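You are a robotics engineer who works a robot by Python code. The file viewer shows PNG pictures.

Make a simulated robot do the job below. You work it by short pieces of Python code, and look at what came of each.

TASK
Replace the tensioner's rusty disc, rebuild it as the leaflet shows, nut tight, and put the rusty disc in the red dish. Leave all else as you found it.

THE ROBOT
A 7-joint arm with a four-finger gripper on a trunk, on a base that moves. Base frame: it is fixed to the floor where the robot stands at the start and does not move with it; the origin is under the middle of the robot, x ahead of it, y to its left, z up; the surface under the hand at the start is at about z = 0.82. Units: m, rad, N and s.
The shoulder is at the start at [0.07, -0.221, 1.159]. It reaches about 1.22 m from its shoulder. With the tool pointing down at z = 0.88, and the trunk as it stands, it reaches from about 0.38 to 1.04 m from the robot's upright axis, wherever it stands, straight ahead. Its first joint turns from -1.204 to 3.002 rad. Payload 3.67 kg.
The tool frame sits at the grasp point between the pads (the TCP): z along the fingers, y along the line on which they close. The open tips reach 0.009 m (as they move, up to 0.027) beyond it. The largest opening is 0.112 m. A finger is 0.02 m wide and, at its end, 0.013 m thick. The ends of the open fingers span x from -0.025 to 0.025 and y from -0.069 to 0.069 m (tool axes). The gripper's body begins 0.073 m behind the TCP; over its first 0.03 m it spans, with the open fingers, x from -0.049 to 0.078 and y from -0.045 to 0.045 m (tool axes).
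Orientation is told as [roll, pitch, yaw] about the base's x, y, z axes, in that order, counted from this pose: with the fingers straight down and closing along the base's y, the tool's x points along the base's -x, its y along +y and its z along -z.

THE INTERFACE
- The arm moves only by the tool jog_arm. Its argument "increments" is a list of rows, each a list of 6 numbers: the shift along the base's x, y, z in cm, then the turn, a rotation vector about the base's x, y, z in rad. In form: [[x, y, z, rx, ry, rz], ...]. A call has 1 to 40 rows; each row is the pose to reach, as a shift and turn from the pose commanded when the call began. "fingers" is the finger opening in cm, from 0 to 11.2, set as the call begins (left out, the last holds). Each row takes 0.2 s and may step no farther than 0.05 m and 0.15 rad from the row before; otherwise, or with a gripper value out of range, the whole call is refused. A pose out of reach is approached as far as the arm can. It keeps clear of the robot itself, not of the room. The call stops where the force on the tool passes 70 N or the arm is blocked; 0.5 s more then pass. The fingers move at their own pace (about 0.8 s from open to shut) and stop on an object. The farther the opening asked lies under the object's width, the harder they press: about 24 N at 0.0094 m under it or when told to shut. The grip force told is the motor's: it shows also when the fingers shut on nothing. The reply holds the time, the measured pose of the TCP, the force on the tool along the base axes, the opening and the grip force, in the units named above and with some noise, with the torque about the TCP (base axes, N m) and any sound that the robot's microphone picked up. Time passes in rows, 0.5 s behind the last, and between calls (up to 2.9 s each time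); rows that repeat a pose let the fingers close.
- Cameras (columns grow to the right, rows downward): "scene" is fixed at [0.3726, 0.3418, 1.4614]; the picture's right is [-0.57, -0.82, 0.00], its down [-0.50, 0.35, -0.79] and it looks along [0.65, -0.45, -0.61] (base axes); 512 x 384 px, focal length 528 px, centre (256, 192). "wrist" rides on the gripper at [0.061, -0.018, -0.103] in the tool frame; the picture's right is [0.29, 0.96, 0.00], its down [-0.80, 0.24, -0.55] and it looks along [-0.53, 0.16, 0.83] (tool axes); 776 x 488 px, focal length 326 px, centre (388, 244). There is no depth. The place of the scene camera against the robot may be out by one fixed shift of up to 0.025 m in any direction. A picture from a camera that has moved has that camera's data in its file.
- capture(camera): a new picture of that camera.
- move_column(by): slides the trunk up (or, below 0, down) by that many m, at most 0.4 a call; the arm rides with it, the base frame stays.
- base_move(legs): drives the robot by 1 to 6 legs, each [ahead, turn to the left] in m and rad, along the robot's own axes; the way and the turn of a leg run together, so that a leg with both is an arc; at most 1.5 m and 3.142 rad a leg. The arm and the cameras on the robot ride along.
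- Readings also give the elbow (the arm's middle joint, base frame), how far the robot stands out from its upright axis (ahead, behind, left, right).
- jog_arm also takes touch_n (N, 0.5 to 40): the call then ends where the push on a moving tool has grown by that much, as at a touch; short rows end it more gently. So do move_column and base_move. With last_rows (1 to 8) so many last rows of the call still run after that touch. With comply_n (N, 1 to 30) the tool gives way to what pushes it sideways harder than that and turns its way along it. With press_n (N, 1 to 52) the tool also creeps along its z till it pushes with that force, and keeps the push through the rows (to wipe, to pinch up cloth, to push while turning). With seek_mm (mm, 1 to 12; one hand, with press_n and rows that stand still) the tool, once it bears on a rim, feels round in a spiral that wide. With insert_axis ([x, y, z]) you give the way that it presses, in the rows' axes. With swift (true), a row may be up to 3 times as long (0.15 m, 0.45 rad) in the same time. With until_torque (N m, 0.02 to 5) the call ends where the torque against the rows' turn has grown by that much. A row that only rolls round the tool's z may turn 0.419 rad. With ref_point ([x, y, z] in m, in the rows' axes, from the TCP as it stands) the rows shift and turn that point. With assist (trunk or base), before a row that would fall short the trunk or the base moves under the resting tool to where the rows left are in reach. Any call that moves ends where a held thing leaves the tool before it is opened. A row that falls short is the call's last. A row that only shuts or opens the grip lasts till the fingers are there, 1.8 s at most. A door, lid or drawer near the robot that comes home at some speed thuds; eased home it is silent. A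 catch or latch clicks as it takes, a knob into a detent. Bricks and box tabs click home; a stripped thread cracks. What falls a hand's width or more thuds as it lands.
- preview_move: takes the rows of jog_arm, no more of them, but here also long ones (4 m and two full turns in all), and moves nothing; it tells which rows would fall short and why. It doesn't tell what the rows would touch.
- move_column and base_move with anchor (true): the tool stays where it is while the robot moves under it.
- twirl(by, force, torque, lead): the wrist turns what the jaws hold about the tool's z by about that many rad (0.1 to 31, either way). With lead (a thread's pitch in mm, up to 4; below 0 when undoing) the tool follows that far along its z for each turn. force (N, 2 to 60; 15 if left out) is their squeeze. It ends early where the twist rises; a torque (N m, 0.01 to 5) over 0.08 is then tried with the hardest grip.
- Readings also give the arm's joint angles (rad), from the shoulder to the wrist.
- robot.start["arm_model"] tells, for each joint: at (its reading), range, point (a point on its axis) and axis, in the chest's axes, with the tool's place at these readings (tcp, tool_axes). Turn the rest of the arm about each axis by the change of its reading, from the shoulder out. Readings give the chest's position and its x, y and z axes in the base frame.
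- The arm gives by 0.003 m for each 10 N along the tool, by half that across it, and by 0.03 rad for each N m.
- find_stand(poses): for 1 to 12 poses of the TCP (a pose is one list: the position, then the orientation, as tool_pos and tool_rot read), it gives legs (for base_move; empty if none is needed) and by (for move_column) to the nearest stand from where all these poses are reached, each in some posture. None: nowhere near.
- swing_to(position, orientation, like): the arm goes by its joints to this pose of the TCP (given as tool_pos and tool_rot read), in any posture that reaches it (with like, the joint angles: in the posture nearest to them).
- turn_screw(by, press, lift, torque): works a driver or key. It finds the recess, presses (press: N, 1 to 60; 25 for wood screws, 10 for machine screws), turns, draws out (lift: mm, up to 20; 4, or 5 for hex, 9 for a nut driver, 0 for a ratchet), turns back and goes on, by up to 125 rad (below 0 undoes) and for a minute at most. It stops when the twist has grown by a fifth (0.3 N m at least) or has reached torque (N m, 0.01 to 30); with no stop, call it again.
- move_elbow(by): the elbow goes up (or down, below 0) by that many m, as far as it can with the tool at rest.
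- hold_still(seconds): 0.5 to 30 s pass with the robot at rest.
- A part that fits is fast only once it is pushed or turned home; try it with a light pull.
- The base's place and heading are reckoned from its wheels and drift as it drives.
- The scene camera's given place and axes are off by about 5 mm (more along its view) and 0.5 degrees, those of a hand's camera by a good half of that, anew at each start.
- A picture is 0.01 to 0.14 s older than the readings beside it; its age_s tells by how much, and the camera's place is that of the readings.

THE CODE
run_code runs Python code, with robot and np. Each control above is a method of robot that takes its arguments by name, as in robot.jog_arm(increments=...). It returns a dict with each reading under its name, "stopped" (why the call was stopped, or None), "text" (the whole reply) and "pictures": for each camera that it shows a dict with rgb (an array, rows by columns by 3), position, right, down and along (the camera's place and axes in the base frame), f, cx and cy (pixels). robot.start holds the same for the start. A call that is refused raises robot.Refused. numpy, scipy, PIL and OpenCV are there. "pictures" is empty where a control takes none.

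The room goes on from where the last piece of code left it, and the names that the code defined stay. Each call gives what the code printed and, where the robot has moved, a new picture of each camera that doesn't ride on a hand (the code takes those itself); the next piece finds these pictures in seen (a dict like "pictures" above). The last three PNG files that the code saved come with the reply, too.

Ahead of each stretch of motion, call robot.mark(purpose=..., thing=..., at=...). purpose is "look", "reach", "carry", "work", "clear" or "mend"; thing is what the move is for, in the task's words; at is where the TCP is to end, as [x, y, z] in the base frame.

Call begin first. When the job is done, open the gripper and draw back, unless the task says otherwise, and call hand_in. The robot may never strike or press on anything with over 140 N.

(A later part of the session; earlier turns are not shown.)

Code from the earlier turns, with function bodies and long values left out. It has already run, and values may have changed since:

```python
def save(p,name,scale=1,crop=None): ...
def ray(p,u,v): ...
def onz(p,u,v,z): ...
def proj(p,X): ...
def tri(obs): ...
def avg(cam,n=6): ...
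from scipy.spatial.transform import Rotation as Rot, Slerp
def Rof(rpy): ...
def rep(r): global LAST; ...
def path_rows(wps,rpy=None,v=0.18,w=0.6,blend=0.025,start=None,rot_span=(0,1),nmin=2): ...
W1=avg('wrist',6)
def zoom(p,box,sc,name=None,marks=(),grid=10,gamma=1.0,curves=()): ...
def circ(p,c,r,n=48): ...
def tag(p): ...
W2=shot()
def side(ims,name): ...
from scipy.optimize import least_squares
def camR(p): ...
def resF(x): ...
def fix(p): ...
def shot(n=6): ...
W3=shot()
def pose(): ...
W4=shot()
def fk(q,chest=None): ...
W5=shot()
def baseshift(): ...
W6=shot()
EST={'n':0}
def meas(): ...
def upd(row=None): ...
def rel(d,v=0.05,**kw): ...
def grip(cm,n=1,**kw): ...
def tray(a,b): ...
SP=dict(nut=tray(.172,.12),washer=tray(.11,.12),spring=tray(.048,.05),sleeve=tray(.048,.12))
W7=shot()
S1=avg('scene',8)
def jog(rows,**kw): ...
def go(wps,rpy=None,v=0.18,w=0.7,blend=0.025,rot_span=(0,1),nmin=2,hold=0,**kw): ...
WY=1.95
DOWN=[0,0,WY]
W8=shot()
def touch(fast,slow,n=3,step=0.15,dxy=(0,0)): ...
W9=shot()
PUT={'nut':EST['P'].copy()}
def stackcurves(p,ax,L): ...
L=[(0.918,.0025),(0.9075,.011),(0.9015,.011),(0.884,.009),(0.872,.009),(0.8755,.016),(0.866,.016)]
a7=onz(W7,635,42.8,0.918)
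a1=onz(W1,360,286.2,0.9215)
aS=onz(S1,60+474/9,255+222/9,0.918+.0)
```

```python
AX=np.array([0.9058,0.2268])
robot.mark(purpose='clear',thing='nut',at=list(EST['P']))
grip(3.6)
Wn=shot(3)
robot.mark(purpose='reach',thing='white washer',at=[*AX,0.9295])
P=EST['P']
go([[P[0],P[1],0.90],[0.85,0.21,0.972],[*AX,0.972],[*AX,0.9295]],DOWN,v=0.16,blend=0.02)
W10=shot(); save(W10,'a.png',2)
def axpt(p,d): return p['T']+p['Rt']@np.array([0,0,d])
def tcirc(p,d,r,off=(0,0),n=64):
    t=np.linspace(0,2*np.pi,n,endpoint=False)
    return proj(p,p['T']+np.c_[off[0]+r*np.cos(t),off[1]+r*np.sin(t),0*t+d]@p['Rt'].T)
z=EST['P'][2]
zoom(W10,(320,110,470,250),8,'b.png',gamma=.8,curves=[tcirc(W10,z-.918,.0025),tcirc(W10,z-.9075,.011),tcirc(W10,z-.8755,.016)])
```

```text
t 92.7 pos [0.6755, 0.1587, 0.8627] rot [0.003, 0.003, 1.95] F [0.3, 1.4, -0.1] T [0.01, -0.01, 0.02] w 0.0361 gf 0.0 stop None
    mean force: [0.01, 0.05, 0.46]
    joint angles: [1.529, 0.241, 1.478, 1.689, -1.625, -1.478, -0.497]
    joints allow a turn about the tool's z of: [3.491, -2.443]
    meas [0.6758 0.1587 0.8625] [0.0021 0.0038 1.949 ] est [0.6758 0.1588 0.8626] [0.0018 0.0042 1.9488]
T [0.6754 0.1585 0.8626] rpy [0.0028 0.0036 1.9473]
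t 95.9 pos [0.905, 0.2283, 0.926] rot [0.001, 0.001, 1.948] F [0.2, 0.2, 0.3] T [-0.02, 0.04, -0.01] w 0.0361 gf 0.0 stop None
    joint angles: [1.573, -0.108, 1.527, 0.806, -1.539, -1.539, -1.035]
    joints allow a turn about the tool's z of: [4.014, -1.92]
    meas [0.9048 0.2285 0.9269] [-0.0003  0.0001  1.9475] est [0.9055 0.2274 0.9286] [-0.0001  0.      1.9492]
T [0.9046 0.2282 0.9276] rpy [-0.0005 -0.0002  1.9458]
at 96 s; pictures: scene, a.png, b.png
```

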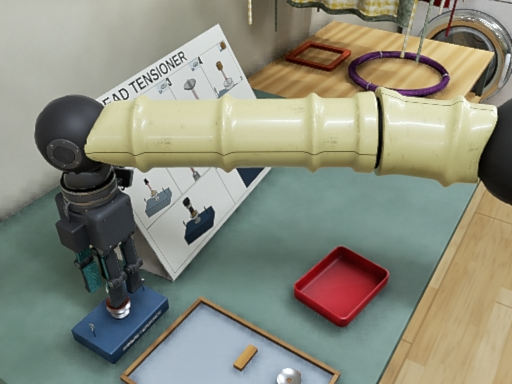

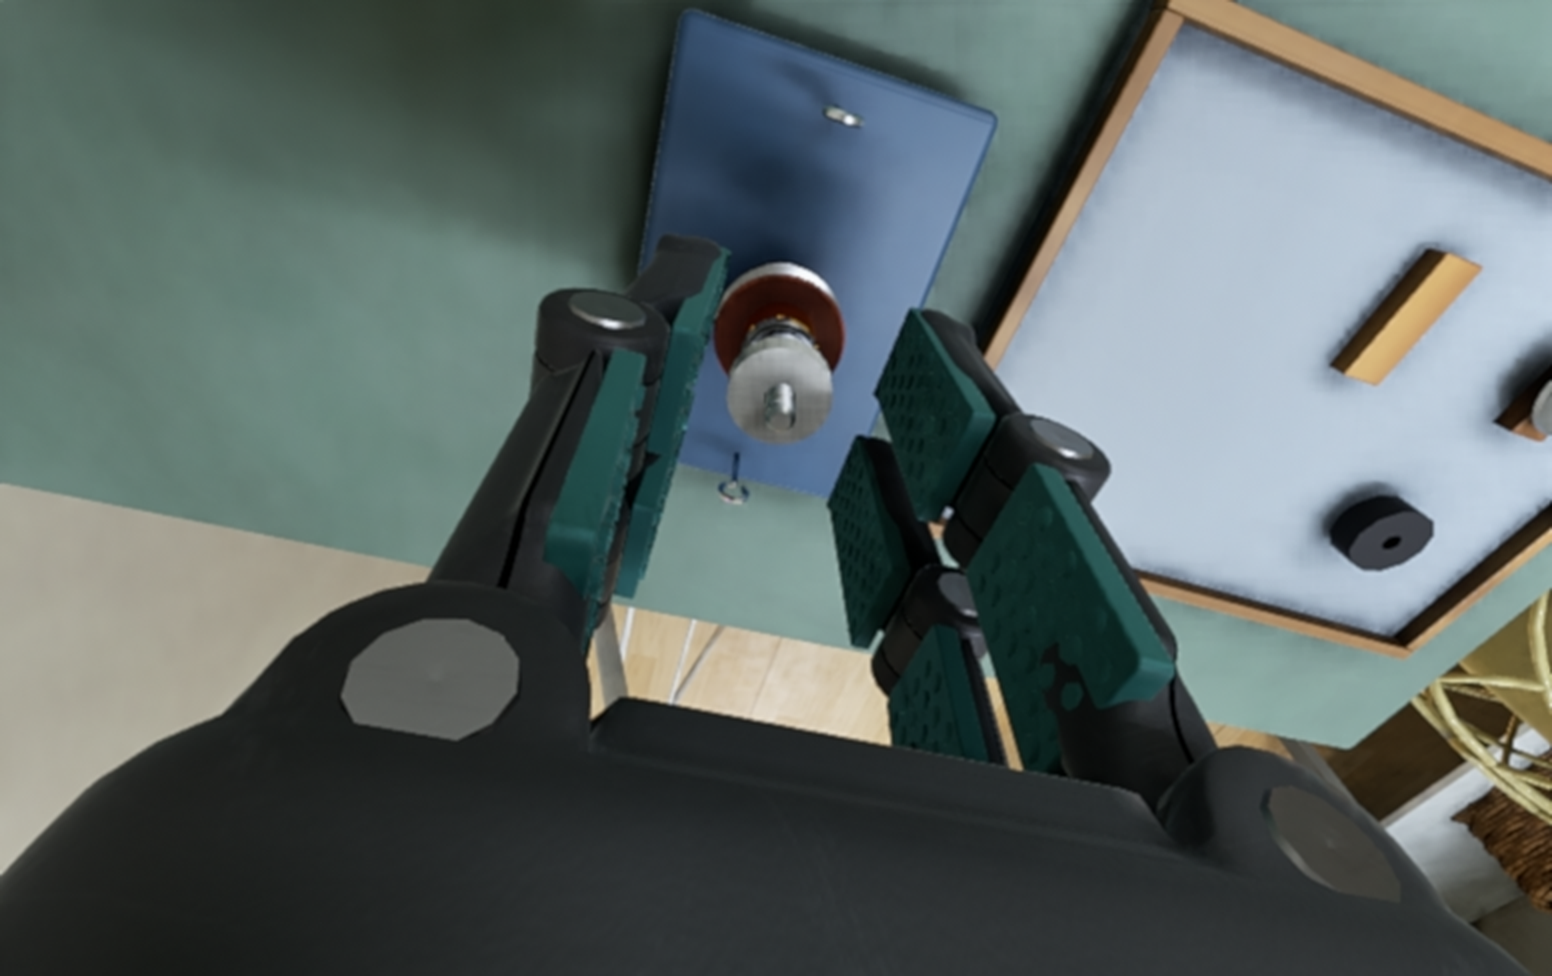

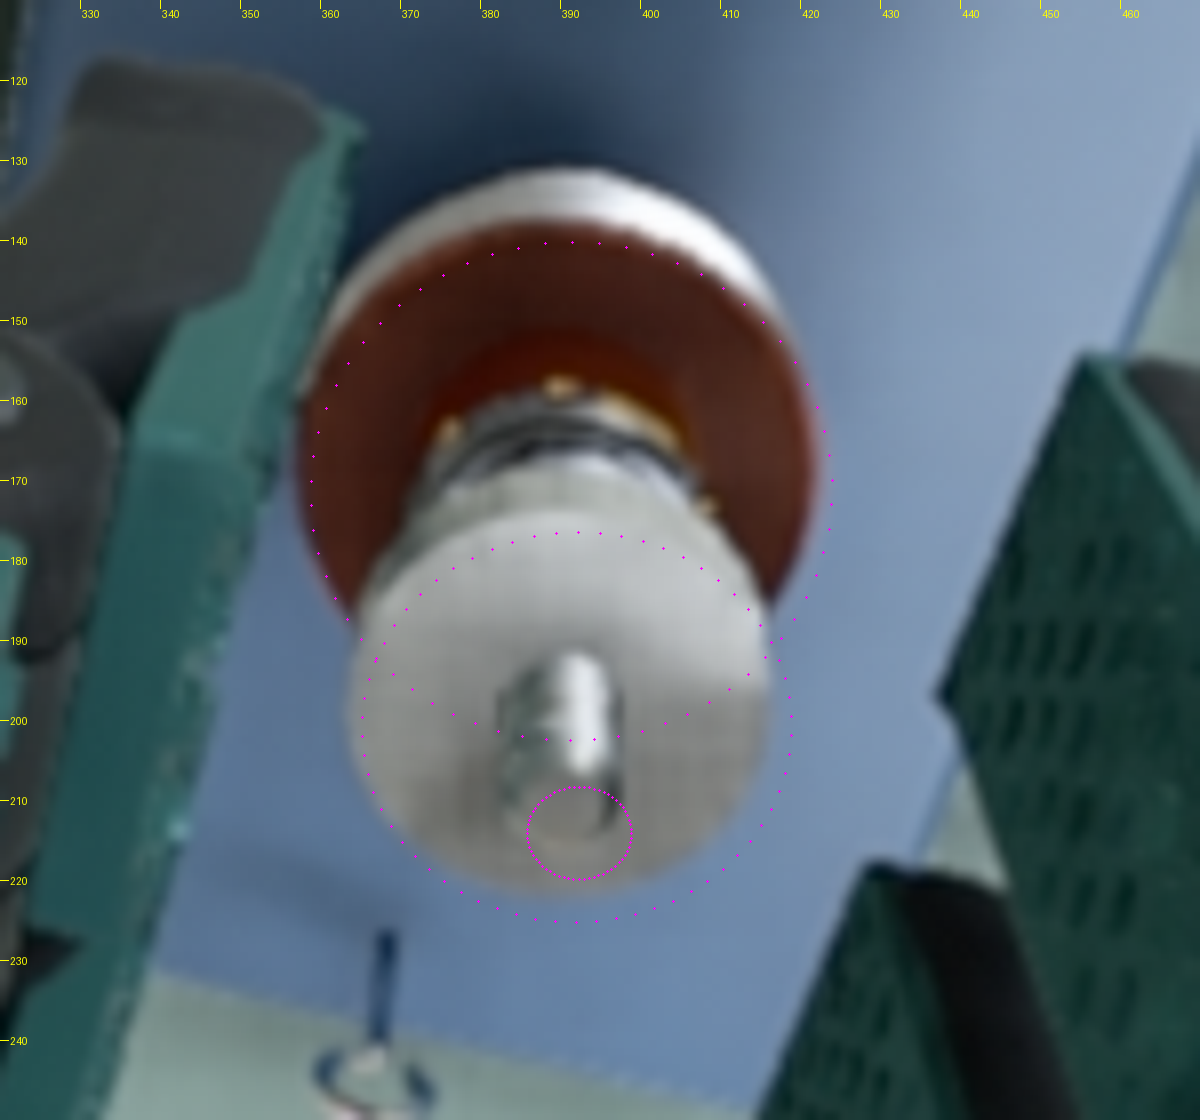

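```python
from scipy.ndimage import map_coordinates
def samp(img,uv): return np.stack([map_coordinates(img[...,c],[uv[...,1]-.5,uv[...,0]-.5],order=1,mode='nearest') for c in range(3)],-1)
def rectpts(c,yaw,hw,hl,n=40):
    a=np.array([np.cos(yaw),np.sin(yaw),0]);b=np.array([-np.sin(yaw),np.cos(yaw),0]);t=np.linspace(-.9,.9,n)[:,None]
    P=np.vstack([c+a*hw+b*hl*t,c-a*hw+b*hl*t,c+b*hl+a*hw*t,c-b*hl+a*hw*t])
    Nn=np.vstack([np.tile(x,(n,1)) for x in (a,-a,b,-b)]); return P,Nn
def base_edges(p,c,yaw,hw,hl,rng):
    P,Nn=rectpts(c,yaw,hw,hl); Tn=np.cross([0,0,1],Nn)
    sil=((p['position']-P)*Nn).sum(1)<0.0
    uv=proj(p,P); t=proj(p,P+Tn*.001)-uv; t/=np.linalg.norm(t,axis=1)[:,None]; n=np.c_[t[:,1],-t[:,0]]
    n*=np.sign(((proj(p,P+Nn*.001)-uv)*n).sum(1))[:,None]
    s=np.arange(-rng-3,rng+3.01,.25); pr=samp(p['rgb'],uv[:,None]+n[:,None]*s[None,:,None])
    g=np.linalg.norm(pr[:,4:]-pr[:,:-4],axis=2); sm=s[2:-2]; out=[]
    for i in range(len(P)):
        if not sil[i] or not(5<uv[i,0]<770 and 5<uv[i,1]<480): continue
        k=10+np.argmax(g[i,10:-10]); a=pr[i,k+2-11];b=pr[i,k+2+11]
        if not(a[2]>1.18*a[1] and a[2]>1.3*a[0] and b[1]>b[2]*.97 and b[1]>b[0]*1.08 and b[1]<b[0]*1.6): continue
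        w=g[i,k-4:k+5]**2; e=(w*sm[k-4:k+5]).sum()/w.sum(); out.append((i,uv[i]+n[i]*e,n[i]))
    return np.array([o[0] for o in out]),np.array([o[1] for o in out]),np.array([o[2] for o in out])
pics=[W1,W2,W3,W4,W5,W6,W7,W10]
x=np.r_[0.9058,0.2268,0.844,0.40,0.039,0.059,np.zeros(6*len(pics))]
def adj(p,d):
    q=dict(p); Rr=Rot.from_rotvec(d[3:]).as_matrix(); q['T']=p['T']+d[:3]; q['position']=q['T']+Rr@(p['position']-p['T'])
    for k in('right','down','along'): q[k]=Rr@p[k]
    q['Rt']=Rr@p['Rt']; return q
for rng in (7,3,2):
    E=[base_edges(adj(p,x[6+6*j:12+6*j]),x[:3],x[3],x[4],x[5],rng) for j,p in enumerate(pics)]
    def res(x):
        P,_=rectpts(x[:3],x[3],x[4],x[5]);o=[]
        for j,p in enumerate(pics):
            d=x[6+6*j:12+6*j]; i,uv,n=E[j]
            if len(i): o.append(((proj(adj(p,d),P[i])-uv)*n).sum(1)/.5)
            o+= [d[:3]/.001,d[3:]/.002]
        return np.concatenate(o)
    fb=least_squares(res,x,loss='soft_l1',x_scale=.001); x=fb.x
    print(x[:6],[len(e[0]) for e in E],np.median(np.abs(fb.fun)))
print(np.round(x[6:].reshape(-1,6)*1000,1))
side([zoom(W10,(300,0,520,270),3,curves=[E[-1][1]]),zoom(W5,(280,0,520,270),3,curves=[E[4][1]])],'a.png')
```

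```text
[0.906  0.2269 0.844  0.3955 0.0403 0.0597] [59, 35, 50, 41, 27, 18, 40, 76] 0.31827717508446135
[0.9059 0.2268 0.8453 0.3949 0.0396 0.0593] [64, 39, 57, 45, 33, 28, 43, 93] 0.3175306617574638
[0.9057 0.2267 0.8449 0.3964 0.04   0.0594] [66, 41, 58, 47, 39, 41, 44, 81] 0.4218968621350283
[[-0.1  0.6  0.3  0.4 -0.1  0.3]
 [ 0.3 -0.3 -0.1 -0.4 -0.2 -1. ]
 [ 1.1  0.7  0.1  0.  -0.6  0.1]
 [-1.  -0.6 -0.4 -0.3  0.2 -0.7]
 [-1.1  0.3  0.9 -0.1  0.4 -1.3]
 [ 0.8 -0.1  0.2  0.1 -0.7 -1.6]
 [ 0.   0.1 -0.  -0.3  1.2  7.1]
 [-0.2 -0.8 -1.  -0.3 -0.1  3.5]]
at 96 s; pictures: a.png
```

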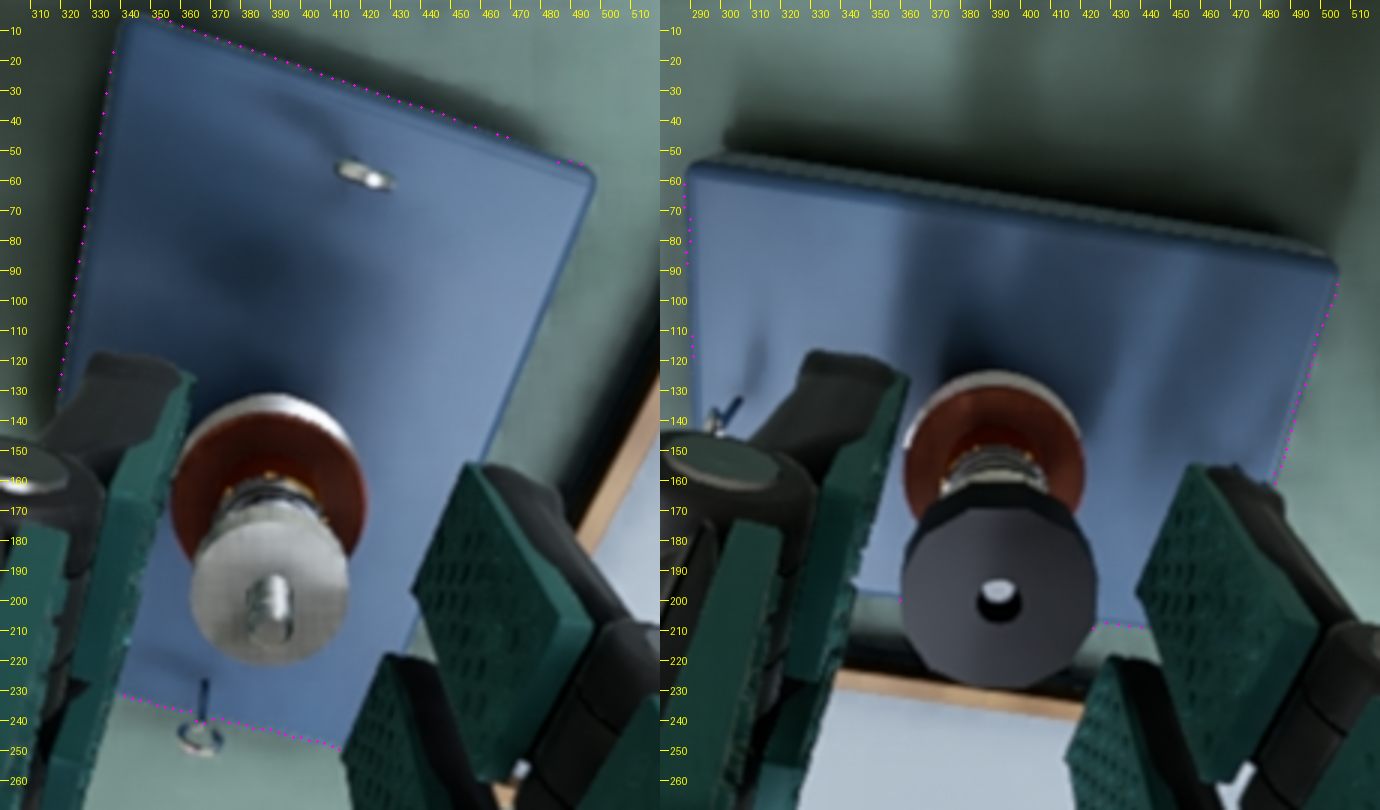

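```python
def base_edges(p,c,yaw,hw,hl,rng):
    P,Nn=rectpts(c,yaw,hw,hl); Tn=np.cross([0,0,1],Nn)
    sil=((p['position']-P)*Nn).sum(1)<0.0
    uv=proj(p,P); t=proj(p,P+Tn*.001)-uv; t/=np.linalg.norm(t,axis=1)[:,None]; n=np.c_[t[:,1],-t[:,0]]
    n*=np.sign(((proj(p,P+Nn*.001)-uv)*n).sum(1))[:,None]
    s=np.arange(-rng-3.5,rng+3.51,.25); pr=samp(p['rgb'],uv[:,None]+n[:,None]*s[None,:,None])
    ch=(pr[...,2]-pr[...,1])/(pr[...,2]+pr[...,1]+5); out=[]
    for i in range(len(P)):
        if not sil[i] or not(5<uv[i,0]<770 and 5<uv[i,1]<480): continue
        a=pr[i,:3].mean(0);b=pr[i,-3:].mean(0)
        if not(a[2]>1.12*a[1] and a[2]>1.2*a[0] and b[1]>b[2]*.99 and b[1]>b[0]*1.05 and b[1]<b[0]*1.5): continue
        d=pr[i,:,2]-pr[i,:,1]; m=(d[:3].mean()+d[-3:].mean())/2
        k=np.where((d[:-1]>=m)&(d[1:]<m))[0]
        if len(k)!=1: continue
        k=k[0]; e=s[k]+.25*(d[k]-m)/(d[k]-d[k+1])
        if abs(e)<rng: out.append((i,uv[i]+n[i]*e,n[i]))
    return np.array([o[0] for o in out]),np.array([o[1] for o in out]),np.array([o[2] for o in out])
for rng in (4,2,1.5):
    E=[base_edges(adj(p,x[6+6*j:12+6*j]),x[:3],x[3],x[4],x[5],rng) for j,p in enumerate(pics)]
    fb=least_squares(res,x,loss='soft_l1',x_scale=.001); x=fb.x
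    print(x[:6],[len(e[0]) for e in E],np.median(np.abs(fb.fun)))
print(np.round(x[6:].reshape(-1,6)*1000,1))
BASE=x[:6].copy(); AX=BASE[:2].copy()
def loc(p,show=None):
    d=np.zeros(6)
    for rng in (6,2.5,1.5):
        i,uv,n=base_edges(adj(p,d),BASE[:3],*BASE[3:],rng); P,_=rectpts(BASE[:3],*BASE[3:])
        f=least_squares(lambda d:np.r_[((proj(adj(p,d),P[i])-uv)*n).sum(1)/.4,d[:3]/.0015,d[3:]/[.002,.002,.01]],d,loss='soft_l1',x_scale=.001); d=f.x
    q=adj(p,d); print('loc T',q['T'],'corr',np.round(d*1000,1),'edges',np.bincount(i//40,minlength=4),'res',round(float(np.median(np.abs(f.fun))*.4),2)); return q
Q=[loc(p) for p in pics]
print('nut top',tri([(Q[0],360,286.2),(Q[1],389.7,202.5),(Q[2],392.8,188.8),(Q[3],393.3,204.6)]))
print('post top',tri([(Q[2],392.7,185.7),(Q[3],393,200.8),(Q[4],392.8,196),(Q[6],635,42.8),(Q[7],389.8,210.3)]))
print('washer',onz(Q[7],389.7,199.2,.9075), 'tool axis at washer',axpt(Q[7],.024))
side([zoom(W10,(300,0,520,270),3,curves=[E[-1][1]]),zoom(W5,(280,0,520,270),3,curves=[E[4][1]])],'a.png')
```

```text
[0.9057 0.2268 0.8458 0.394  0.0395 0.0593] [68, 44, 56, 45, 53, 58, 41, 101] 0.1667392532705903
[0.9057 0.2268 0.8457 0.3941 0.0395 0.0593] [65, 46, 58, 49, 53, 60, 44, 103] 0.1607708215704968
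[0.9057 0.2268 0.8457 0.394  0.0395 0.0593] [64, 47, 60, 50, 53, 60, 45, 102] 0.16031915699847038
[[-0.2  0.5  0.2  1.4  0.3 -0.8]
 [ 0.3 -0.3 -0.5  0.3  0.  -0.9]
 [ 0.9  0.6 -0.   0.3  0.   0.9]
 [-1.2 -0.6 -0.3 -0.5  0.5  0.8]
 [-0.9  0.1  0.9 -0.3 -0.1 -0.2]
 [ 1.  -0.1  0.  -0.1 -0.6 -1.1]
 [ 0.2  0.7 -0.1  0.1  0.3  1.3]
 [-0.2 -0.9 -0.1 -0.5  0.2  0.3]]
loc T [0.8249 0.1918 0.9877] corr [-0.3  0.7  0.2  1.2  0.1 -2.2] edges [29  0 35  0] res 0.06
loc T [0.8917 0.2169 0.9748] corr [ 0.3 -0.3 -0.6  0.3  0.  -2.3] edges [16  0 13 17] res 0.08
loc T [0.906  0.2266 0.9545] corr [ 1.   0.6 -0.   0.4  0.4  2.4] edges [12  0 19 29] res 0.1
loc T [0.9055 0.2258 0.941 ] corr [-1.2 -0.6 -0.2 -0.4  0.4  2.8] edges [ 5  0 18 27] res 0.08
loc T [0.9053 0.2273 0.9422] corr [-0.9  0.1  0.9 -0.4 -0.4 -0.5] edges [ 0  8 23 22] res 0.09
loc T [0.9063 0.2283 0.9505] corr [ 1.  -0.1  0.   0.1 -0.6 -1.9] edges [ 0  1 40 19] res 0.07
loc T [0.799  0.1946 0.97  ] corr [ 0.1  0.5 -0.1  0.1 -0.   3.1] edges [ 7  0  0 38] res 0.06
loc T [0.9043 0.2272 0.9275] corr [-0.2 -0.9 -0.1 -0.4  0.2  0.4] edges [20 18 24 40] res 0.06
nut top (array([0.9058, 0.2268, 0.92  ]), [array([ 0., -0.]), array([0.2, 0.6]), array([-0.1, -0.2]), array([-0.1, -0.5])])
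post top (array([0.9058, 0.2269, 0.9161]), [array([ 0.1, -0.5]), array([ 0.2, -0.6]), array([ 0.1, -0.4]), array([ 1.4, -0.5]), array([0.2, 0.2])])
washer [0.9063 0.2264 0.9075] tool axis at washer [0.9043 0.2272 0.9035]
at 96 s; pictures: a.png
```

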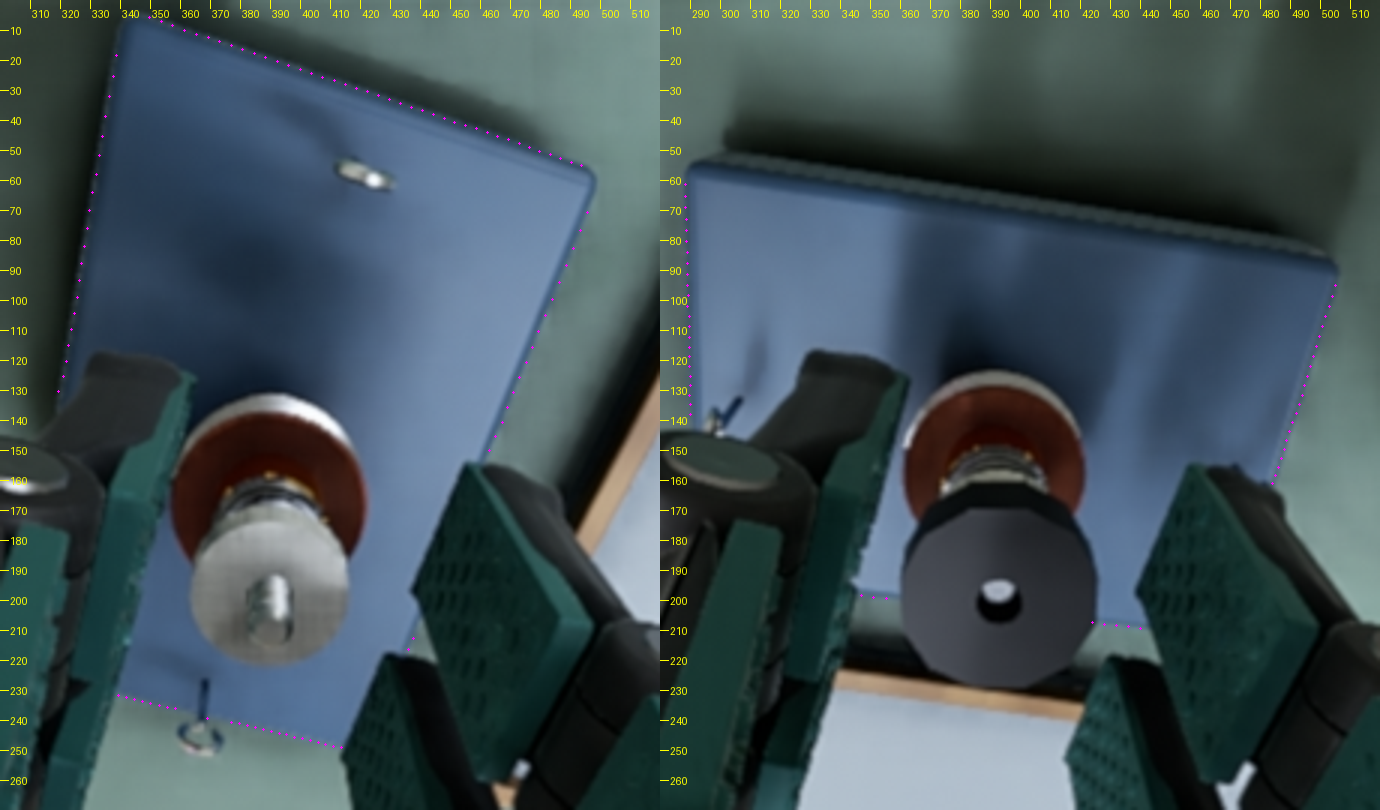

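```python
AX=np.array([0.9058,0.2268]); PT=0.9162
def setest(q): EST.update(P=q['T'].copy(),n=4)
setest(Q[7])
robot.mark(purpose='reach',thing='white washer',at=[*AX,0.928])
go([*AX,0.928],DOWN,fingers=1.55,hold=1)
W11=shot(); q=loc(W11); z=q['T'][2]
zoom(W11,(320,110,470,250),8,'b.png',gamma=.8,curves=[tcirc(W11,z-PT,.0025),tcirc(W11,z-.906,.011)])
```

```text
t 97.1 pos [0.9059, 0.2273, 0.927] rot [0.0, 0.0, 1.949] F [-0.3, 0.1, 0.8] T [-0.01, 0.02, 0.01] w 0.0179 gf 4.1 stop None
    joint angles: [1.573, -0.108, 1.525, 0.805, -1.538, -1.539, -1.038]
    joints allow a turn about the tool's z of: [4.014, -1.92]
    meas [0.9056 0.2273 0.927 ] [-0.0001 -0.0002  1.9486] est [0.9057 0.2269 0.9278] [-0.     -0.0001  1.9497]
T [0.9058 0.2261 0.9276] rpy [ 0.0003 -0.0014  1.9463]
loc T [0.9054 0.2265 0.9279] corr [-0.4  0.4  0.3 -0.7  0.   0.2] edges [24 17 10 40] res 0.08
at 97 s; pictures: scene, b.png
```

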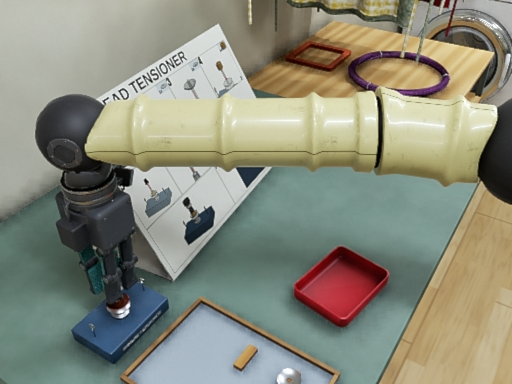

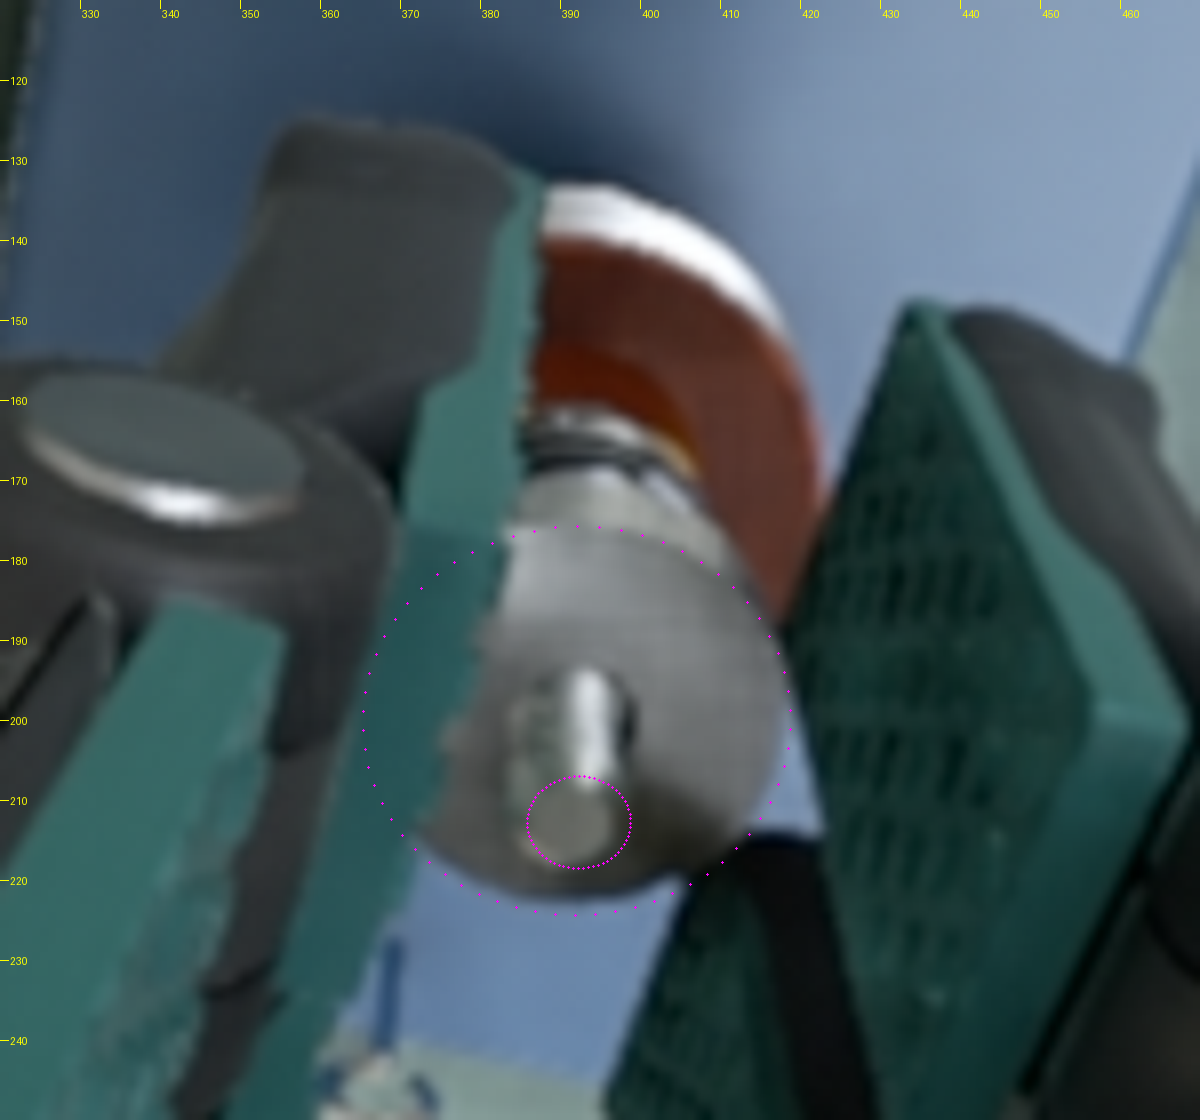

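```python
setest(q); GR={'washer':q['T'].copy()}
robot.mark(purpose='carry',thing='white washer (aside, into the tray)',at=[*SP['washer'],0.856])
go([[*AX,0.972],[0.86,0.215,0.972],[*SP['washer'],0.91],[*SP['washer'],0.862]],DOWN,v=0.12,blend=0.018,fingers=1.2)
W12=shot(); save(W12,'a.png',2)
zoom(W12,(320,110,470,250),6,'b.png',gamma=.8,curves=[tcirc(W12,.022,.011)])
S2=avg('scene',8); zoom(S2,(95,270,145,325),16,'c.png',gamma=.8)
```

```text
t 100.8 pos [0.735, 0.1812, 0.8621] rot [-0.001, -0.001, 1.957] F [-0.1, 0.5, -0.3] T [-0.01, -0.02, 0.03] w 0.0179 gf 12.7 stop None
    joint angles: [1.524, 0.173, 1.485, 1.503, -1.611, -1.473, -0.623]
    joints allow a turn about the tool's z of: [3.84, -2.269]
    meas [0.735  0.1809 0.8633] [-0.0003 -0.001   1.9574] est [0.7336 0.1811 0.8623] [-0.0001 -0.0003  1.9518]
T [0.7347 0.1801 0.8644] rpy [ 0.001  -0.0016  1.958 ]
at 101 s; pictures: scene, a.png, b.png, c.png
```

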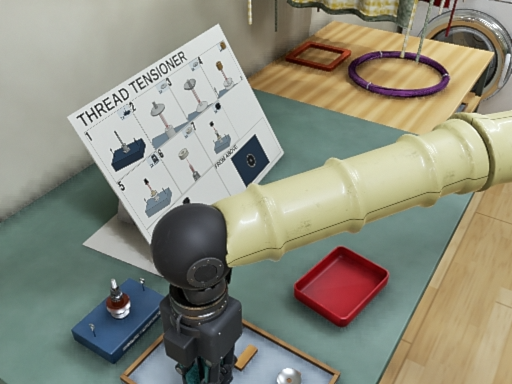

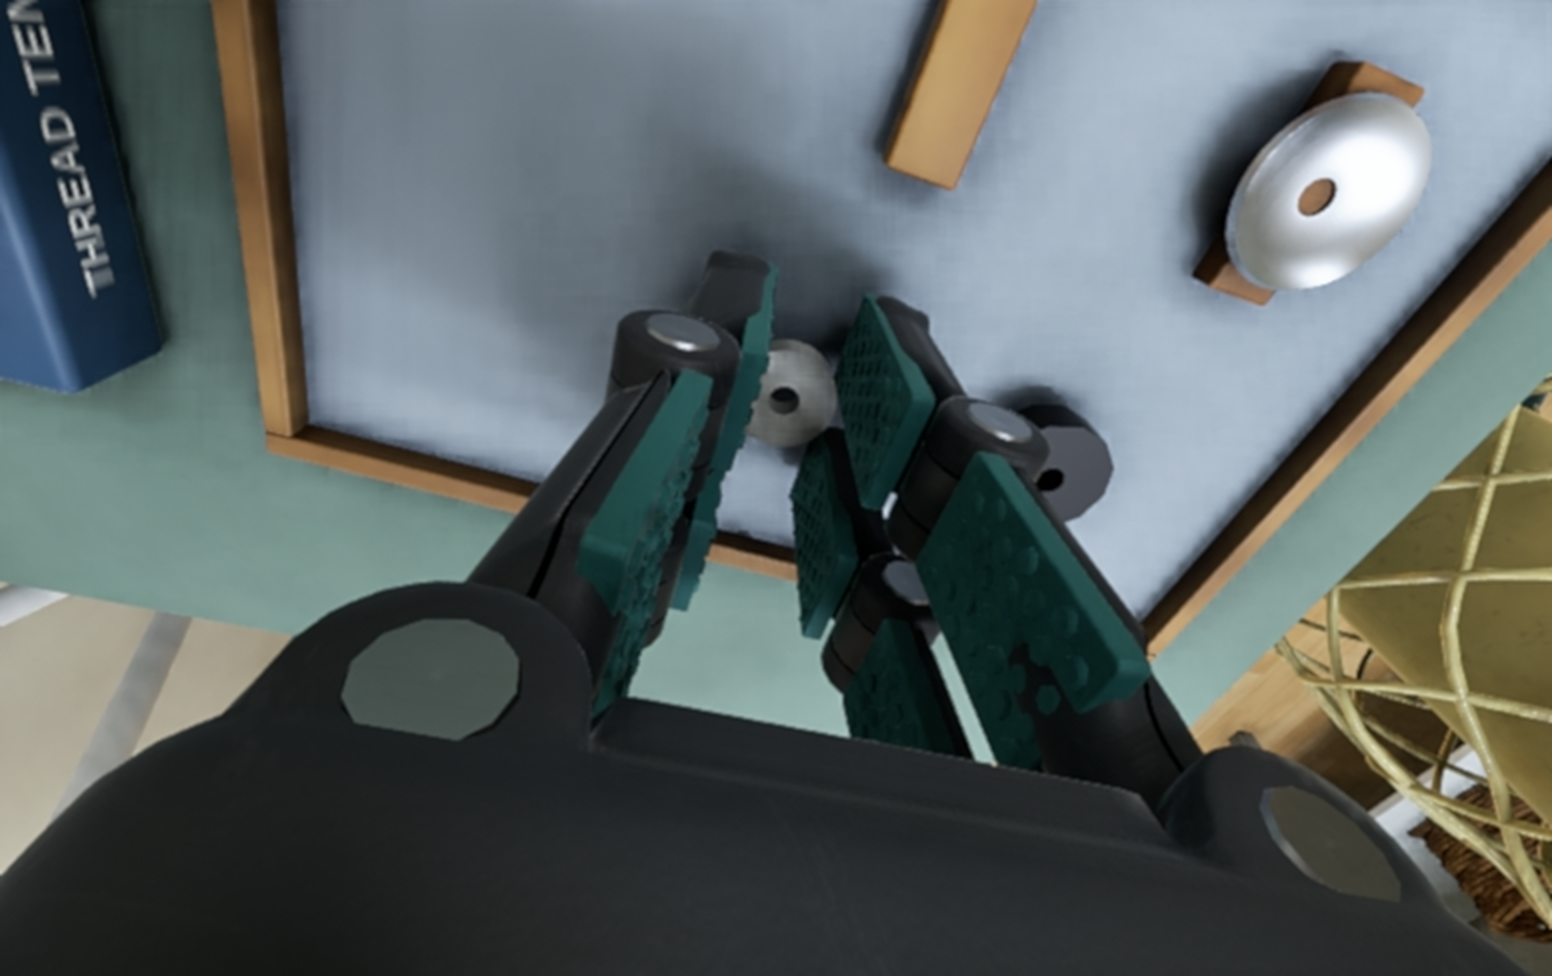

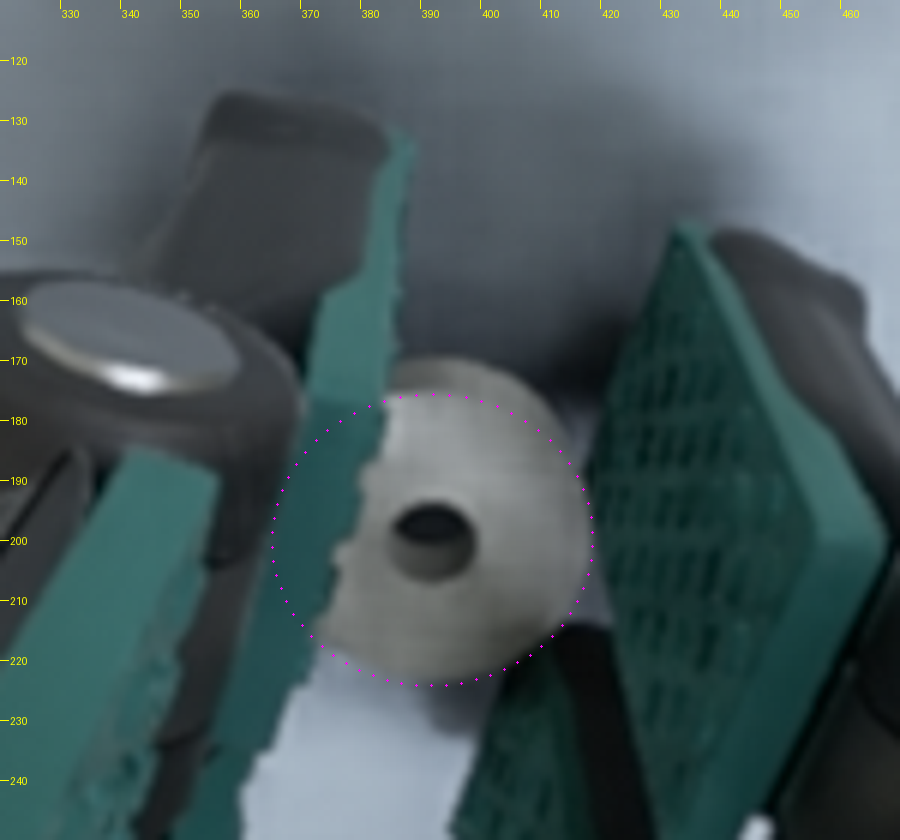

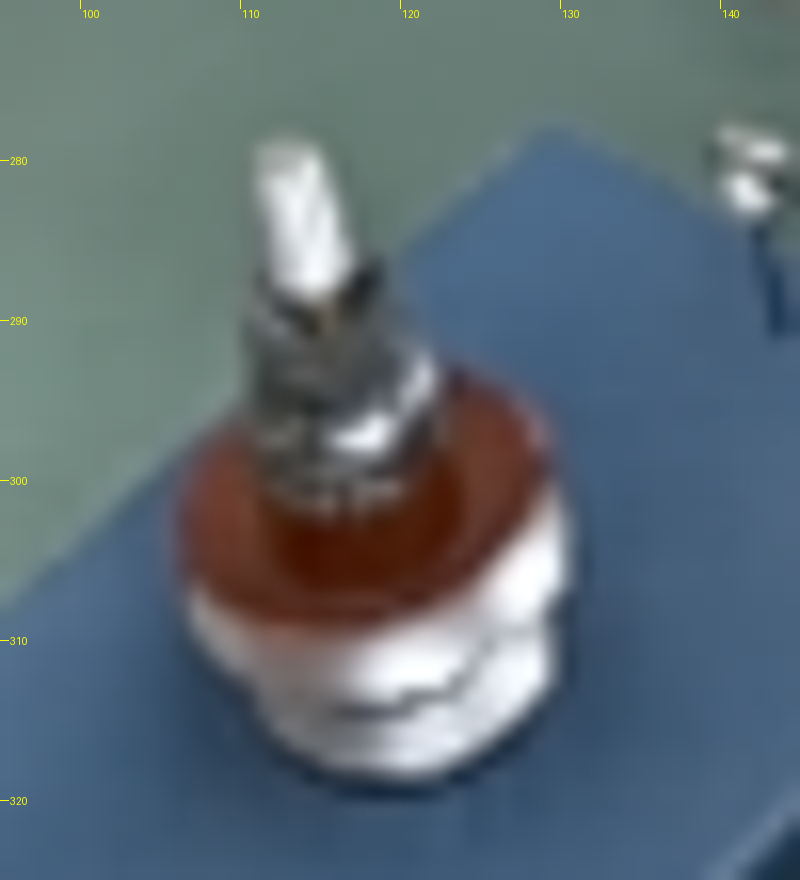

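```python
r=touch(0,1.2)
assert r['stopped']
PUT['washer']=EST['P'].copy()
robot.mark(purpose='clear',thing='white washer',at=list(EST['P']))
grip(3.0)
Ww=shot(3)
robot.mark(purpose='reach',thing='spring',at=[*AX,0.914])
P=EST['P']
go([[P[0],P[1],0.90],[0.85,0.21,0.965],[*AX,0.965],[*AX,0.916]],DOWN,v=0.16,blend=0.02)
W13=shot(); save(W13,'a.png',2); q=loc(W13)
zoom(q,(340,130,450,240),10,'b.png',gamma=.8,curves=stackcurves(q,AX,[(PT,.0025),(.900,.0055),(.882,.008),(.874,.016)]))
```

```text
t 102.9 pos [0.7364, 0.1806, 0.8543] rot [-0.001, -0.001, 1.957] F [-0.8, -1.3, 0.6] T [-0.01, -0.03, 0.01] w 0.0179 gf 12.9 stop stopped in row 8: the force on the tool changed by as much as was asked; the commanded pose now lies on the row's line, as far along as the tool got
    joint angles: [1.52, 0.171, 1.473, 1.501, -1.614, -1.461, -0.623]
    joints allow a turn about the tool's z of: [3.84, -2.269]
    stopped in row 8: the force on the tool changed by as much as was asked; the commanded pose now lies on the row's line, as far along as the tool got
    meas [0.7353 0.1805 0.8546] [-0.0008 -0.0002  1.958 ] est [0.7353 0.1805 0.8546] [-0.0008 -0.0002  1.958 ]
t 103.4 pos [0.7365, 0.1805, 0.8541] rot [-0.001, -0.001, 1.957] F [-0.5, 1.1, -0.4] T [0.01, 0.01, -0.01] w 0.0302 gf 0.0 stop None
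    mean force: [0.09, 0.04, 0.47]
    joint angles: [1.52, 0.171, 1.471, 1.501, -1.614, -1.461, -0.623]
    joints allow a turn about the tool's z of: [3.84, -2.269]
    meas [0.7354 0.1803 0.8541] [-0.0004  0.0003  1.958 ] est [0.7354 0.1804 0.8544] [-0.0006  0.0001  1.958 ]
T [0.735  0.1793 0.8547] rpy [-0.0007  0.      1.9589]
t 106.1 pos [0.906, 0.2272, 0.9155] rot [0.0, -0.001, 1.948] F [0.4, -0.3, -0.1] T [-0.03, 0.02, -0.01] w 0.0302 gf 0.0 stop None
    joint angles: [1.557, -0.112, 1.522, 0.796, -1.548, -1.527, -1.044]
    joints allow a turn about the tool's z of: [4.014, -1.92]
    meas [0.9062 0.2275 0.9159] [ 0.     -0.0005  1.9497] est [0.9059 0.227  0.916 ] [ 0.     -0.0002  1.9499]
T [0.9061 0.2271 0.9166] rpy [ 0.0008 -0.0009  1.9492]
loc T [0.906  0.2274 0.9169] corr [-0.1  0.3  0.3 -1.1 -0.5 -1.3] edges [21 15 21 40] res 0.07
at 106 s; pictures: scene, a.png, b.png
```

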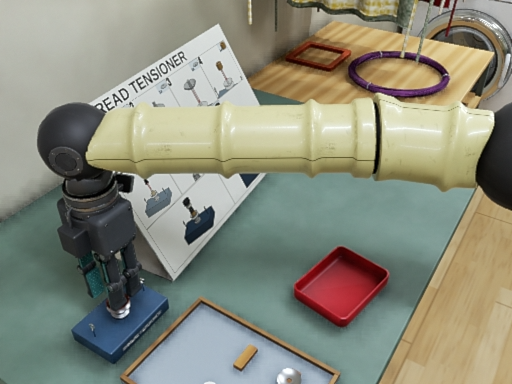

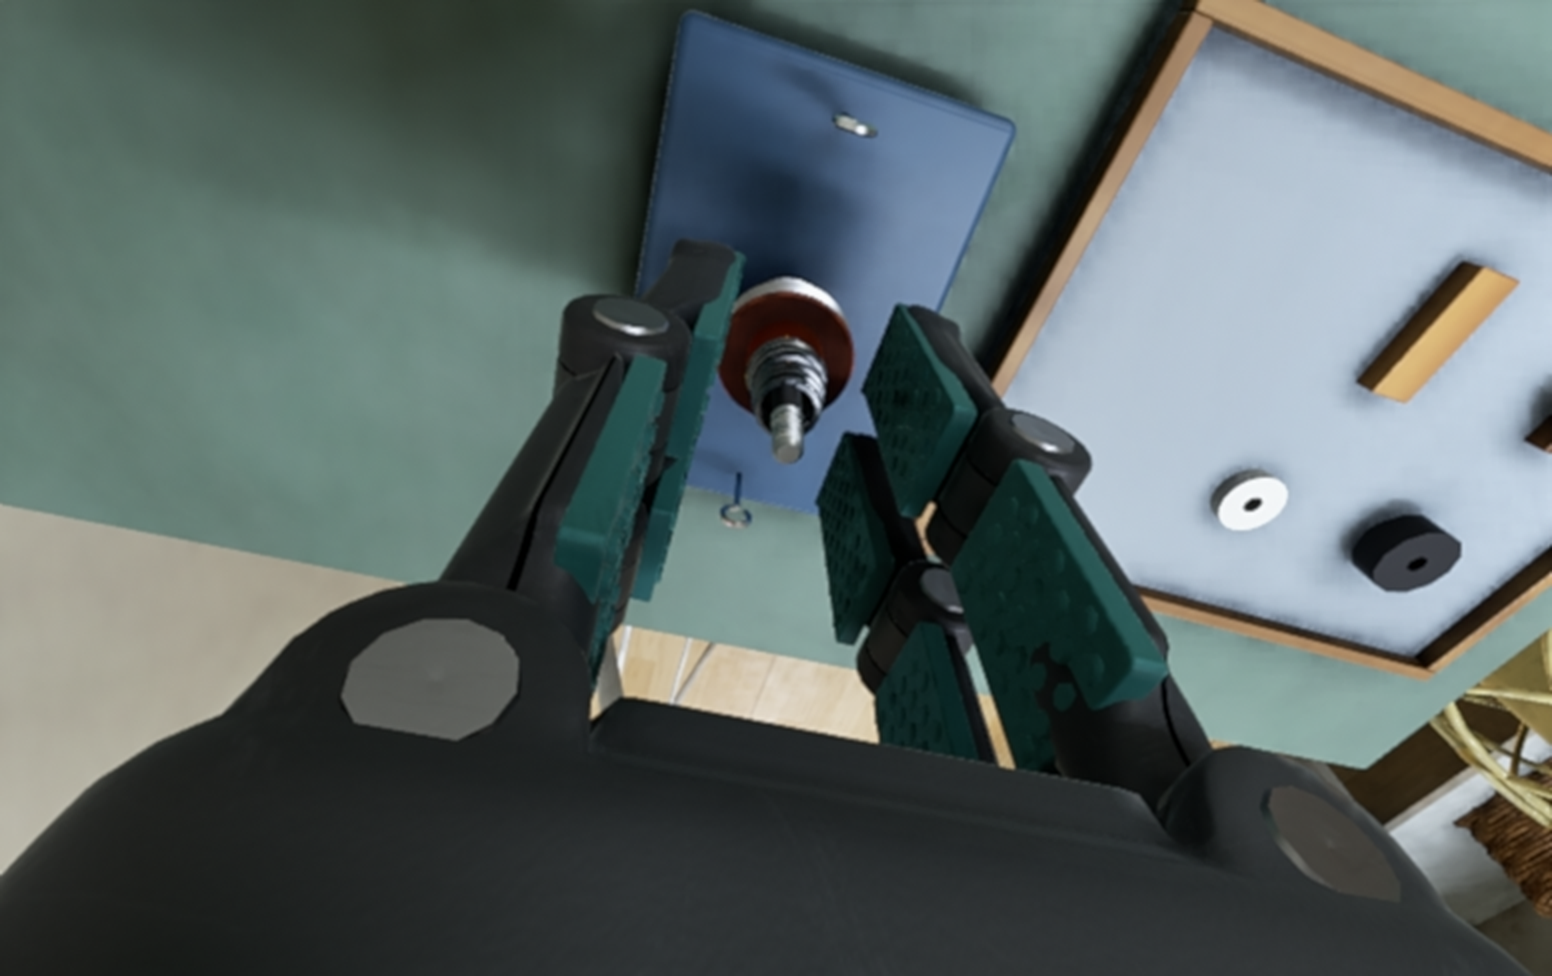

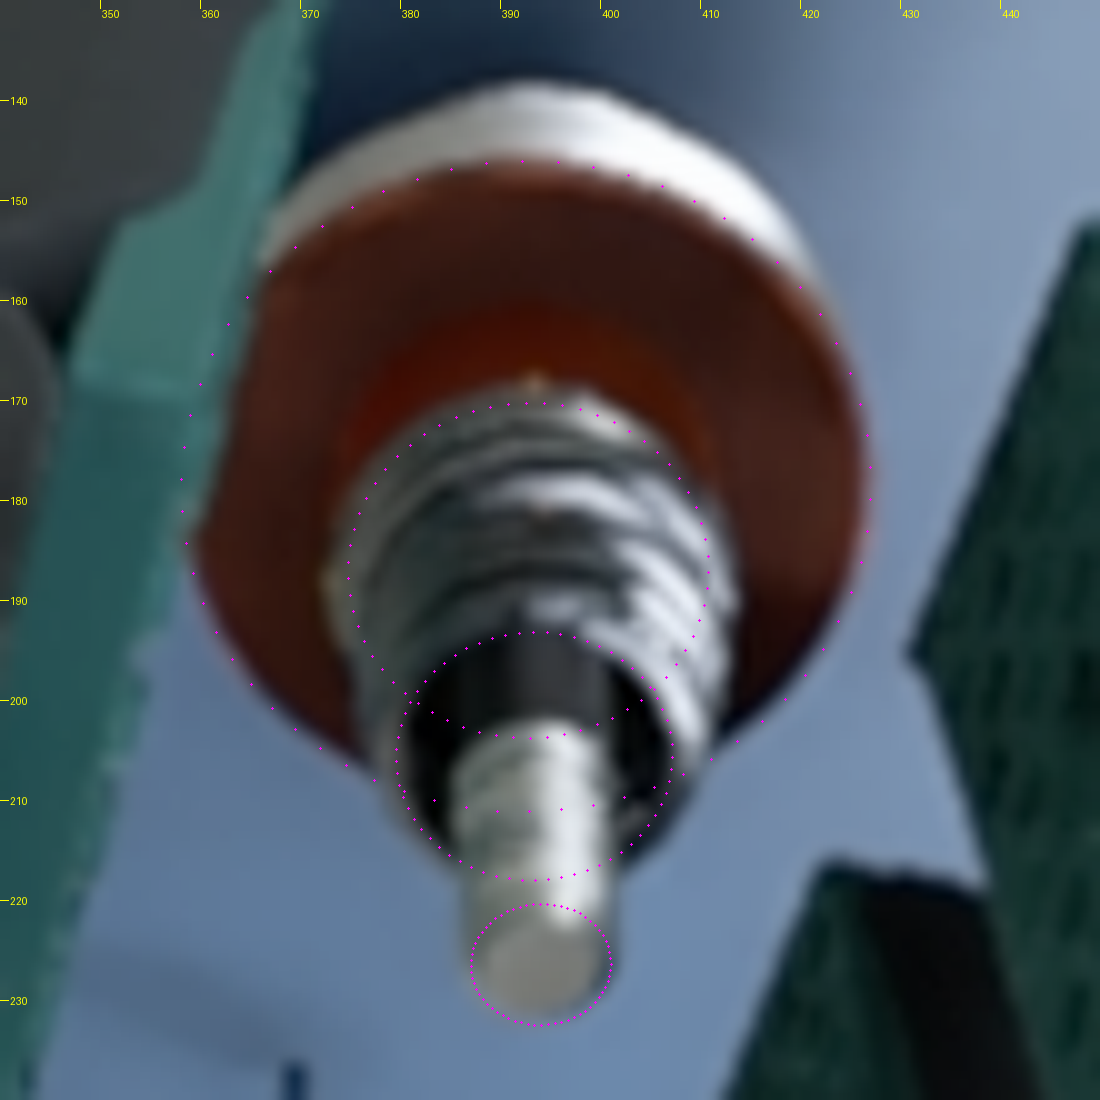

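```python
setest(q)
robot.mark(purpose='reach',thing='spring',at=[*AX,0.9115])
go([*AX,0.9115],DOWN,v=0.03,fingers=2.4)
grip(0.7,2)
W14=shot(); q=loc(W14)
zoom(q,(340,130,450,250),9,'b.png',gamma=.8,curves=stackcurves(q,AX,[(PT,.0025),(.900,.0065),(.882,.009)]))
```

```text
t 106.7 pos [0.9062, 0.2276, 0.9099] rot [0.0, -0.001, 1.948] F [-0.7, 0.1, 0.4] T [0.0, 0.0, -0.01] w 0.0244 gf 0.0 stop None
    joint angles: [1.553, -0.108, 1.517, 0.803, -1.546, -1.52, -1.038]
    joints allow a turn about the tool's z of: [4.014, -1.92]
    meas [0.9057 0.2272 0.9103] [ 0.0002 -0.0012  1.9488] est [0.9058 0.2269 0.9112] [ 0.0001 -0.0003  1.9497]
t 107.7 pos [0.9064, 0.2274, 0.9097] rot [0.0, -0.001, 1.948] F [-0.6, -0.5, 0.6] T [0.0, 0.01, -0.01] w 0.0134 gf 13.9 stop None
    mean force: [0.11, 0.04, -0.29]
    joint angles: [1.553, -0.108, 1.517, 0.801, -1.546, -1.52, -1.04]
    joints allow a turn about the tool's z of: [4.014, -1.92]
    meas [0.9061 0.2268 0.9102] [ 0.0002 -0.0012  1.9488] est [0.9058 0.2269 0.911 ] [ 0.0001 -0.0005  1.9495]
T [0.9054 0.2264 0.9107] rpy [ 0.001  -0.0008  1.9494]
loc T [0.905  0.2266 0.9106] corr [-0.5  0.2 -0.  -0.9 -0.3 -1.7] edges [34 16  8 40] res 0.09
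at 108 s; pictures: scene, b.png
```

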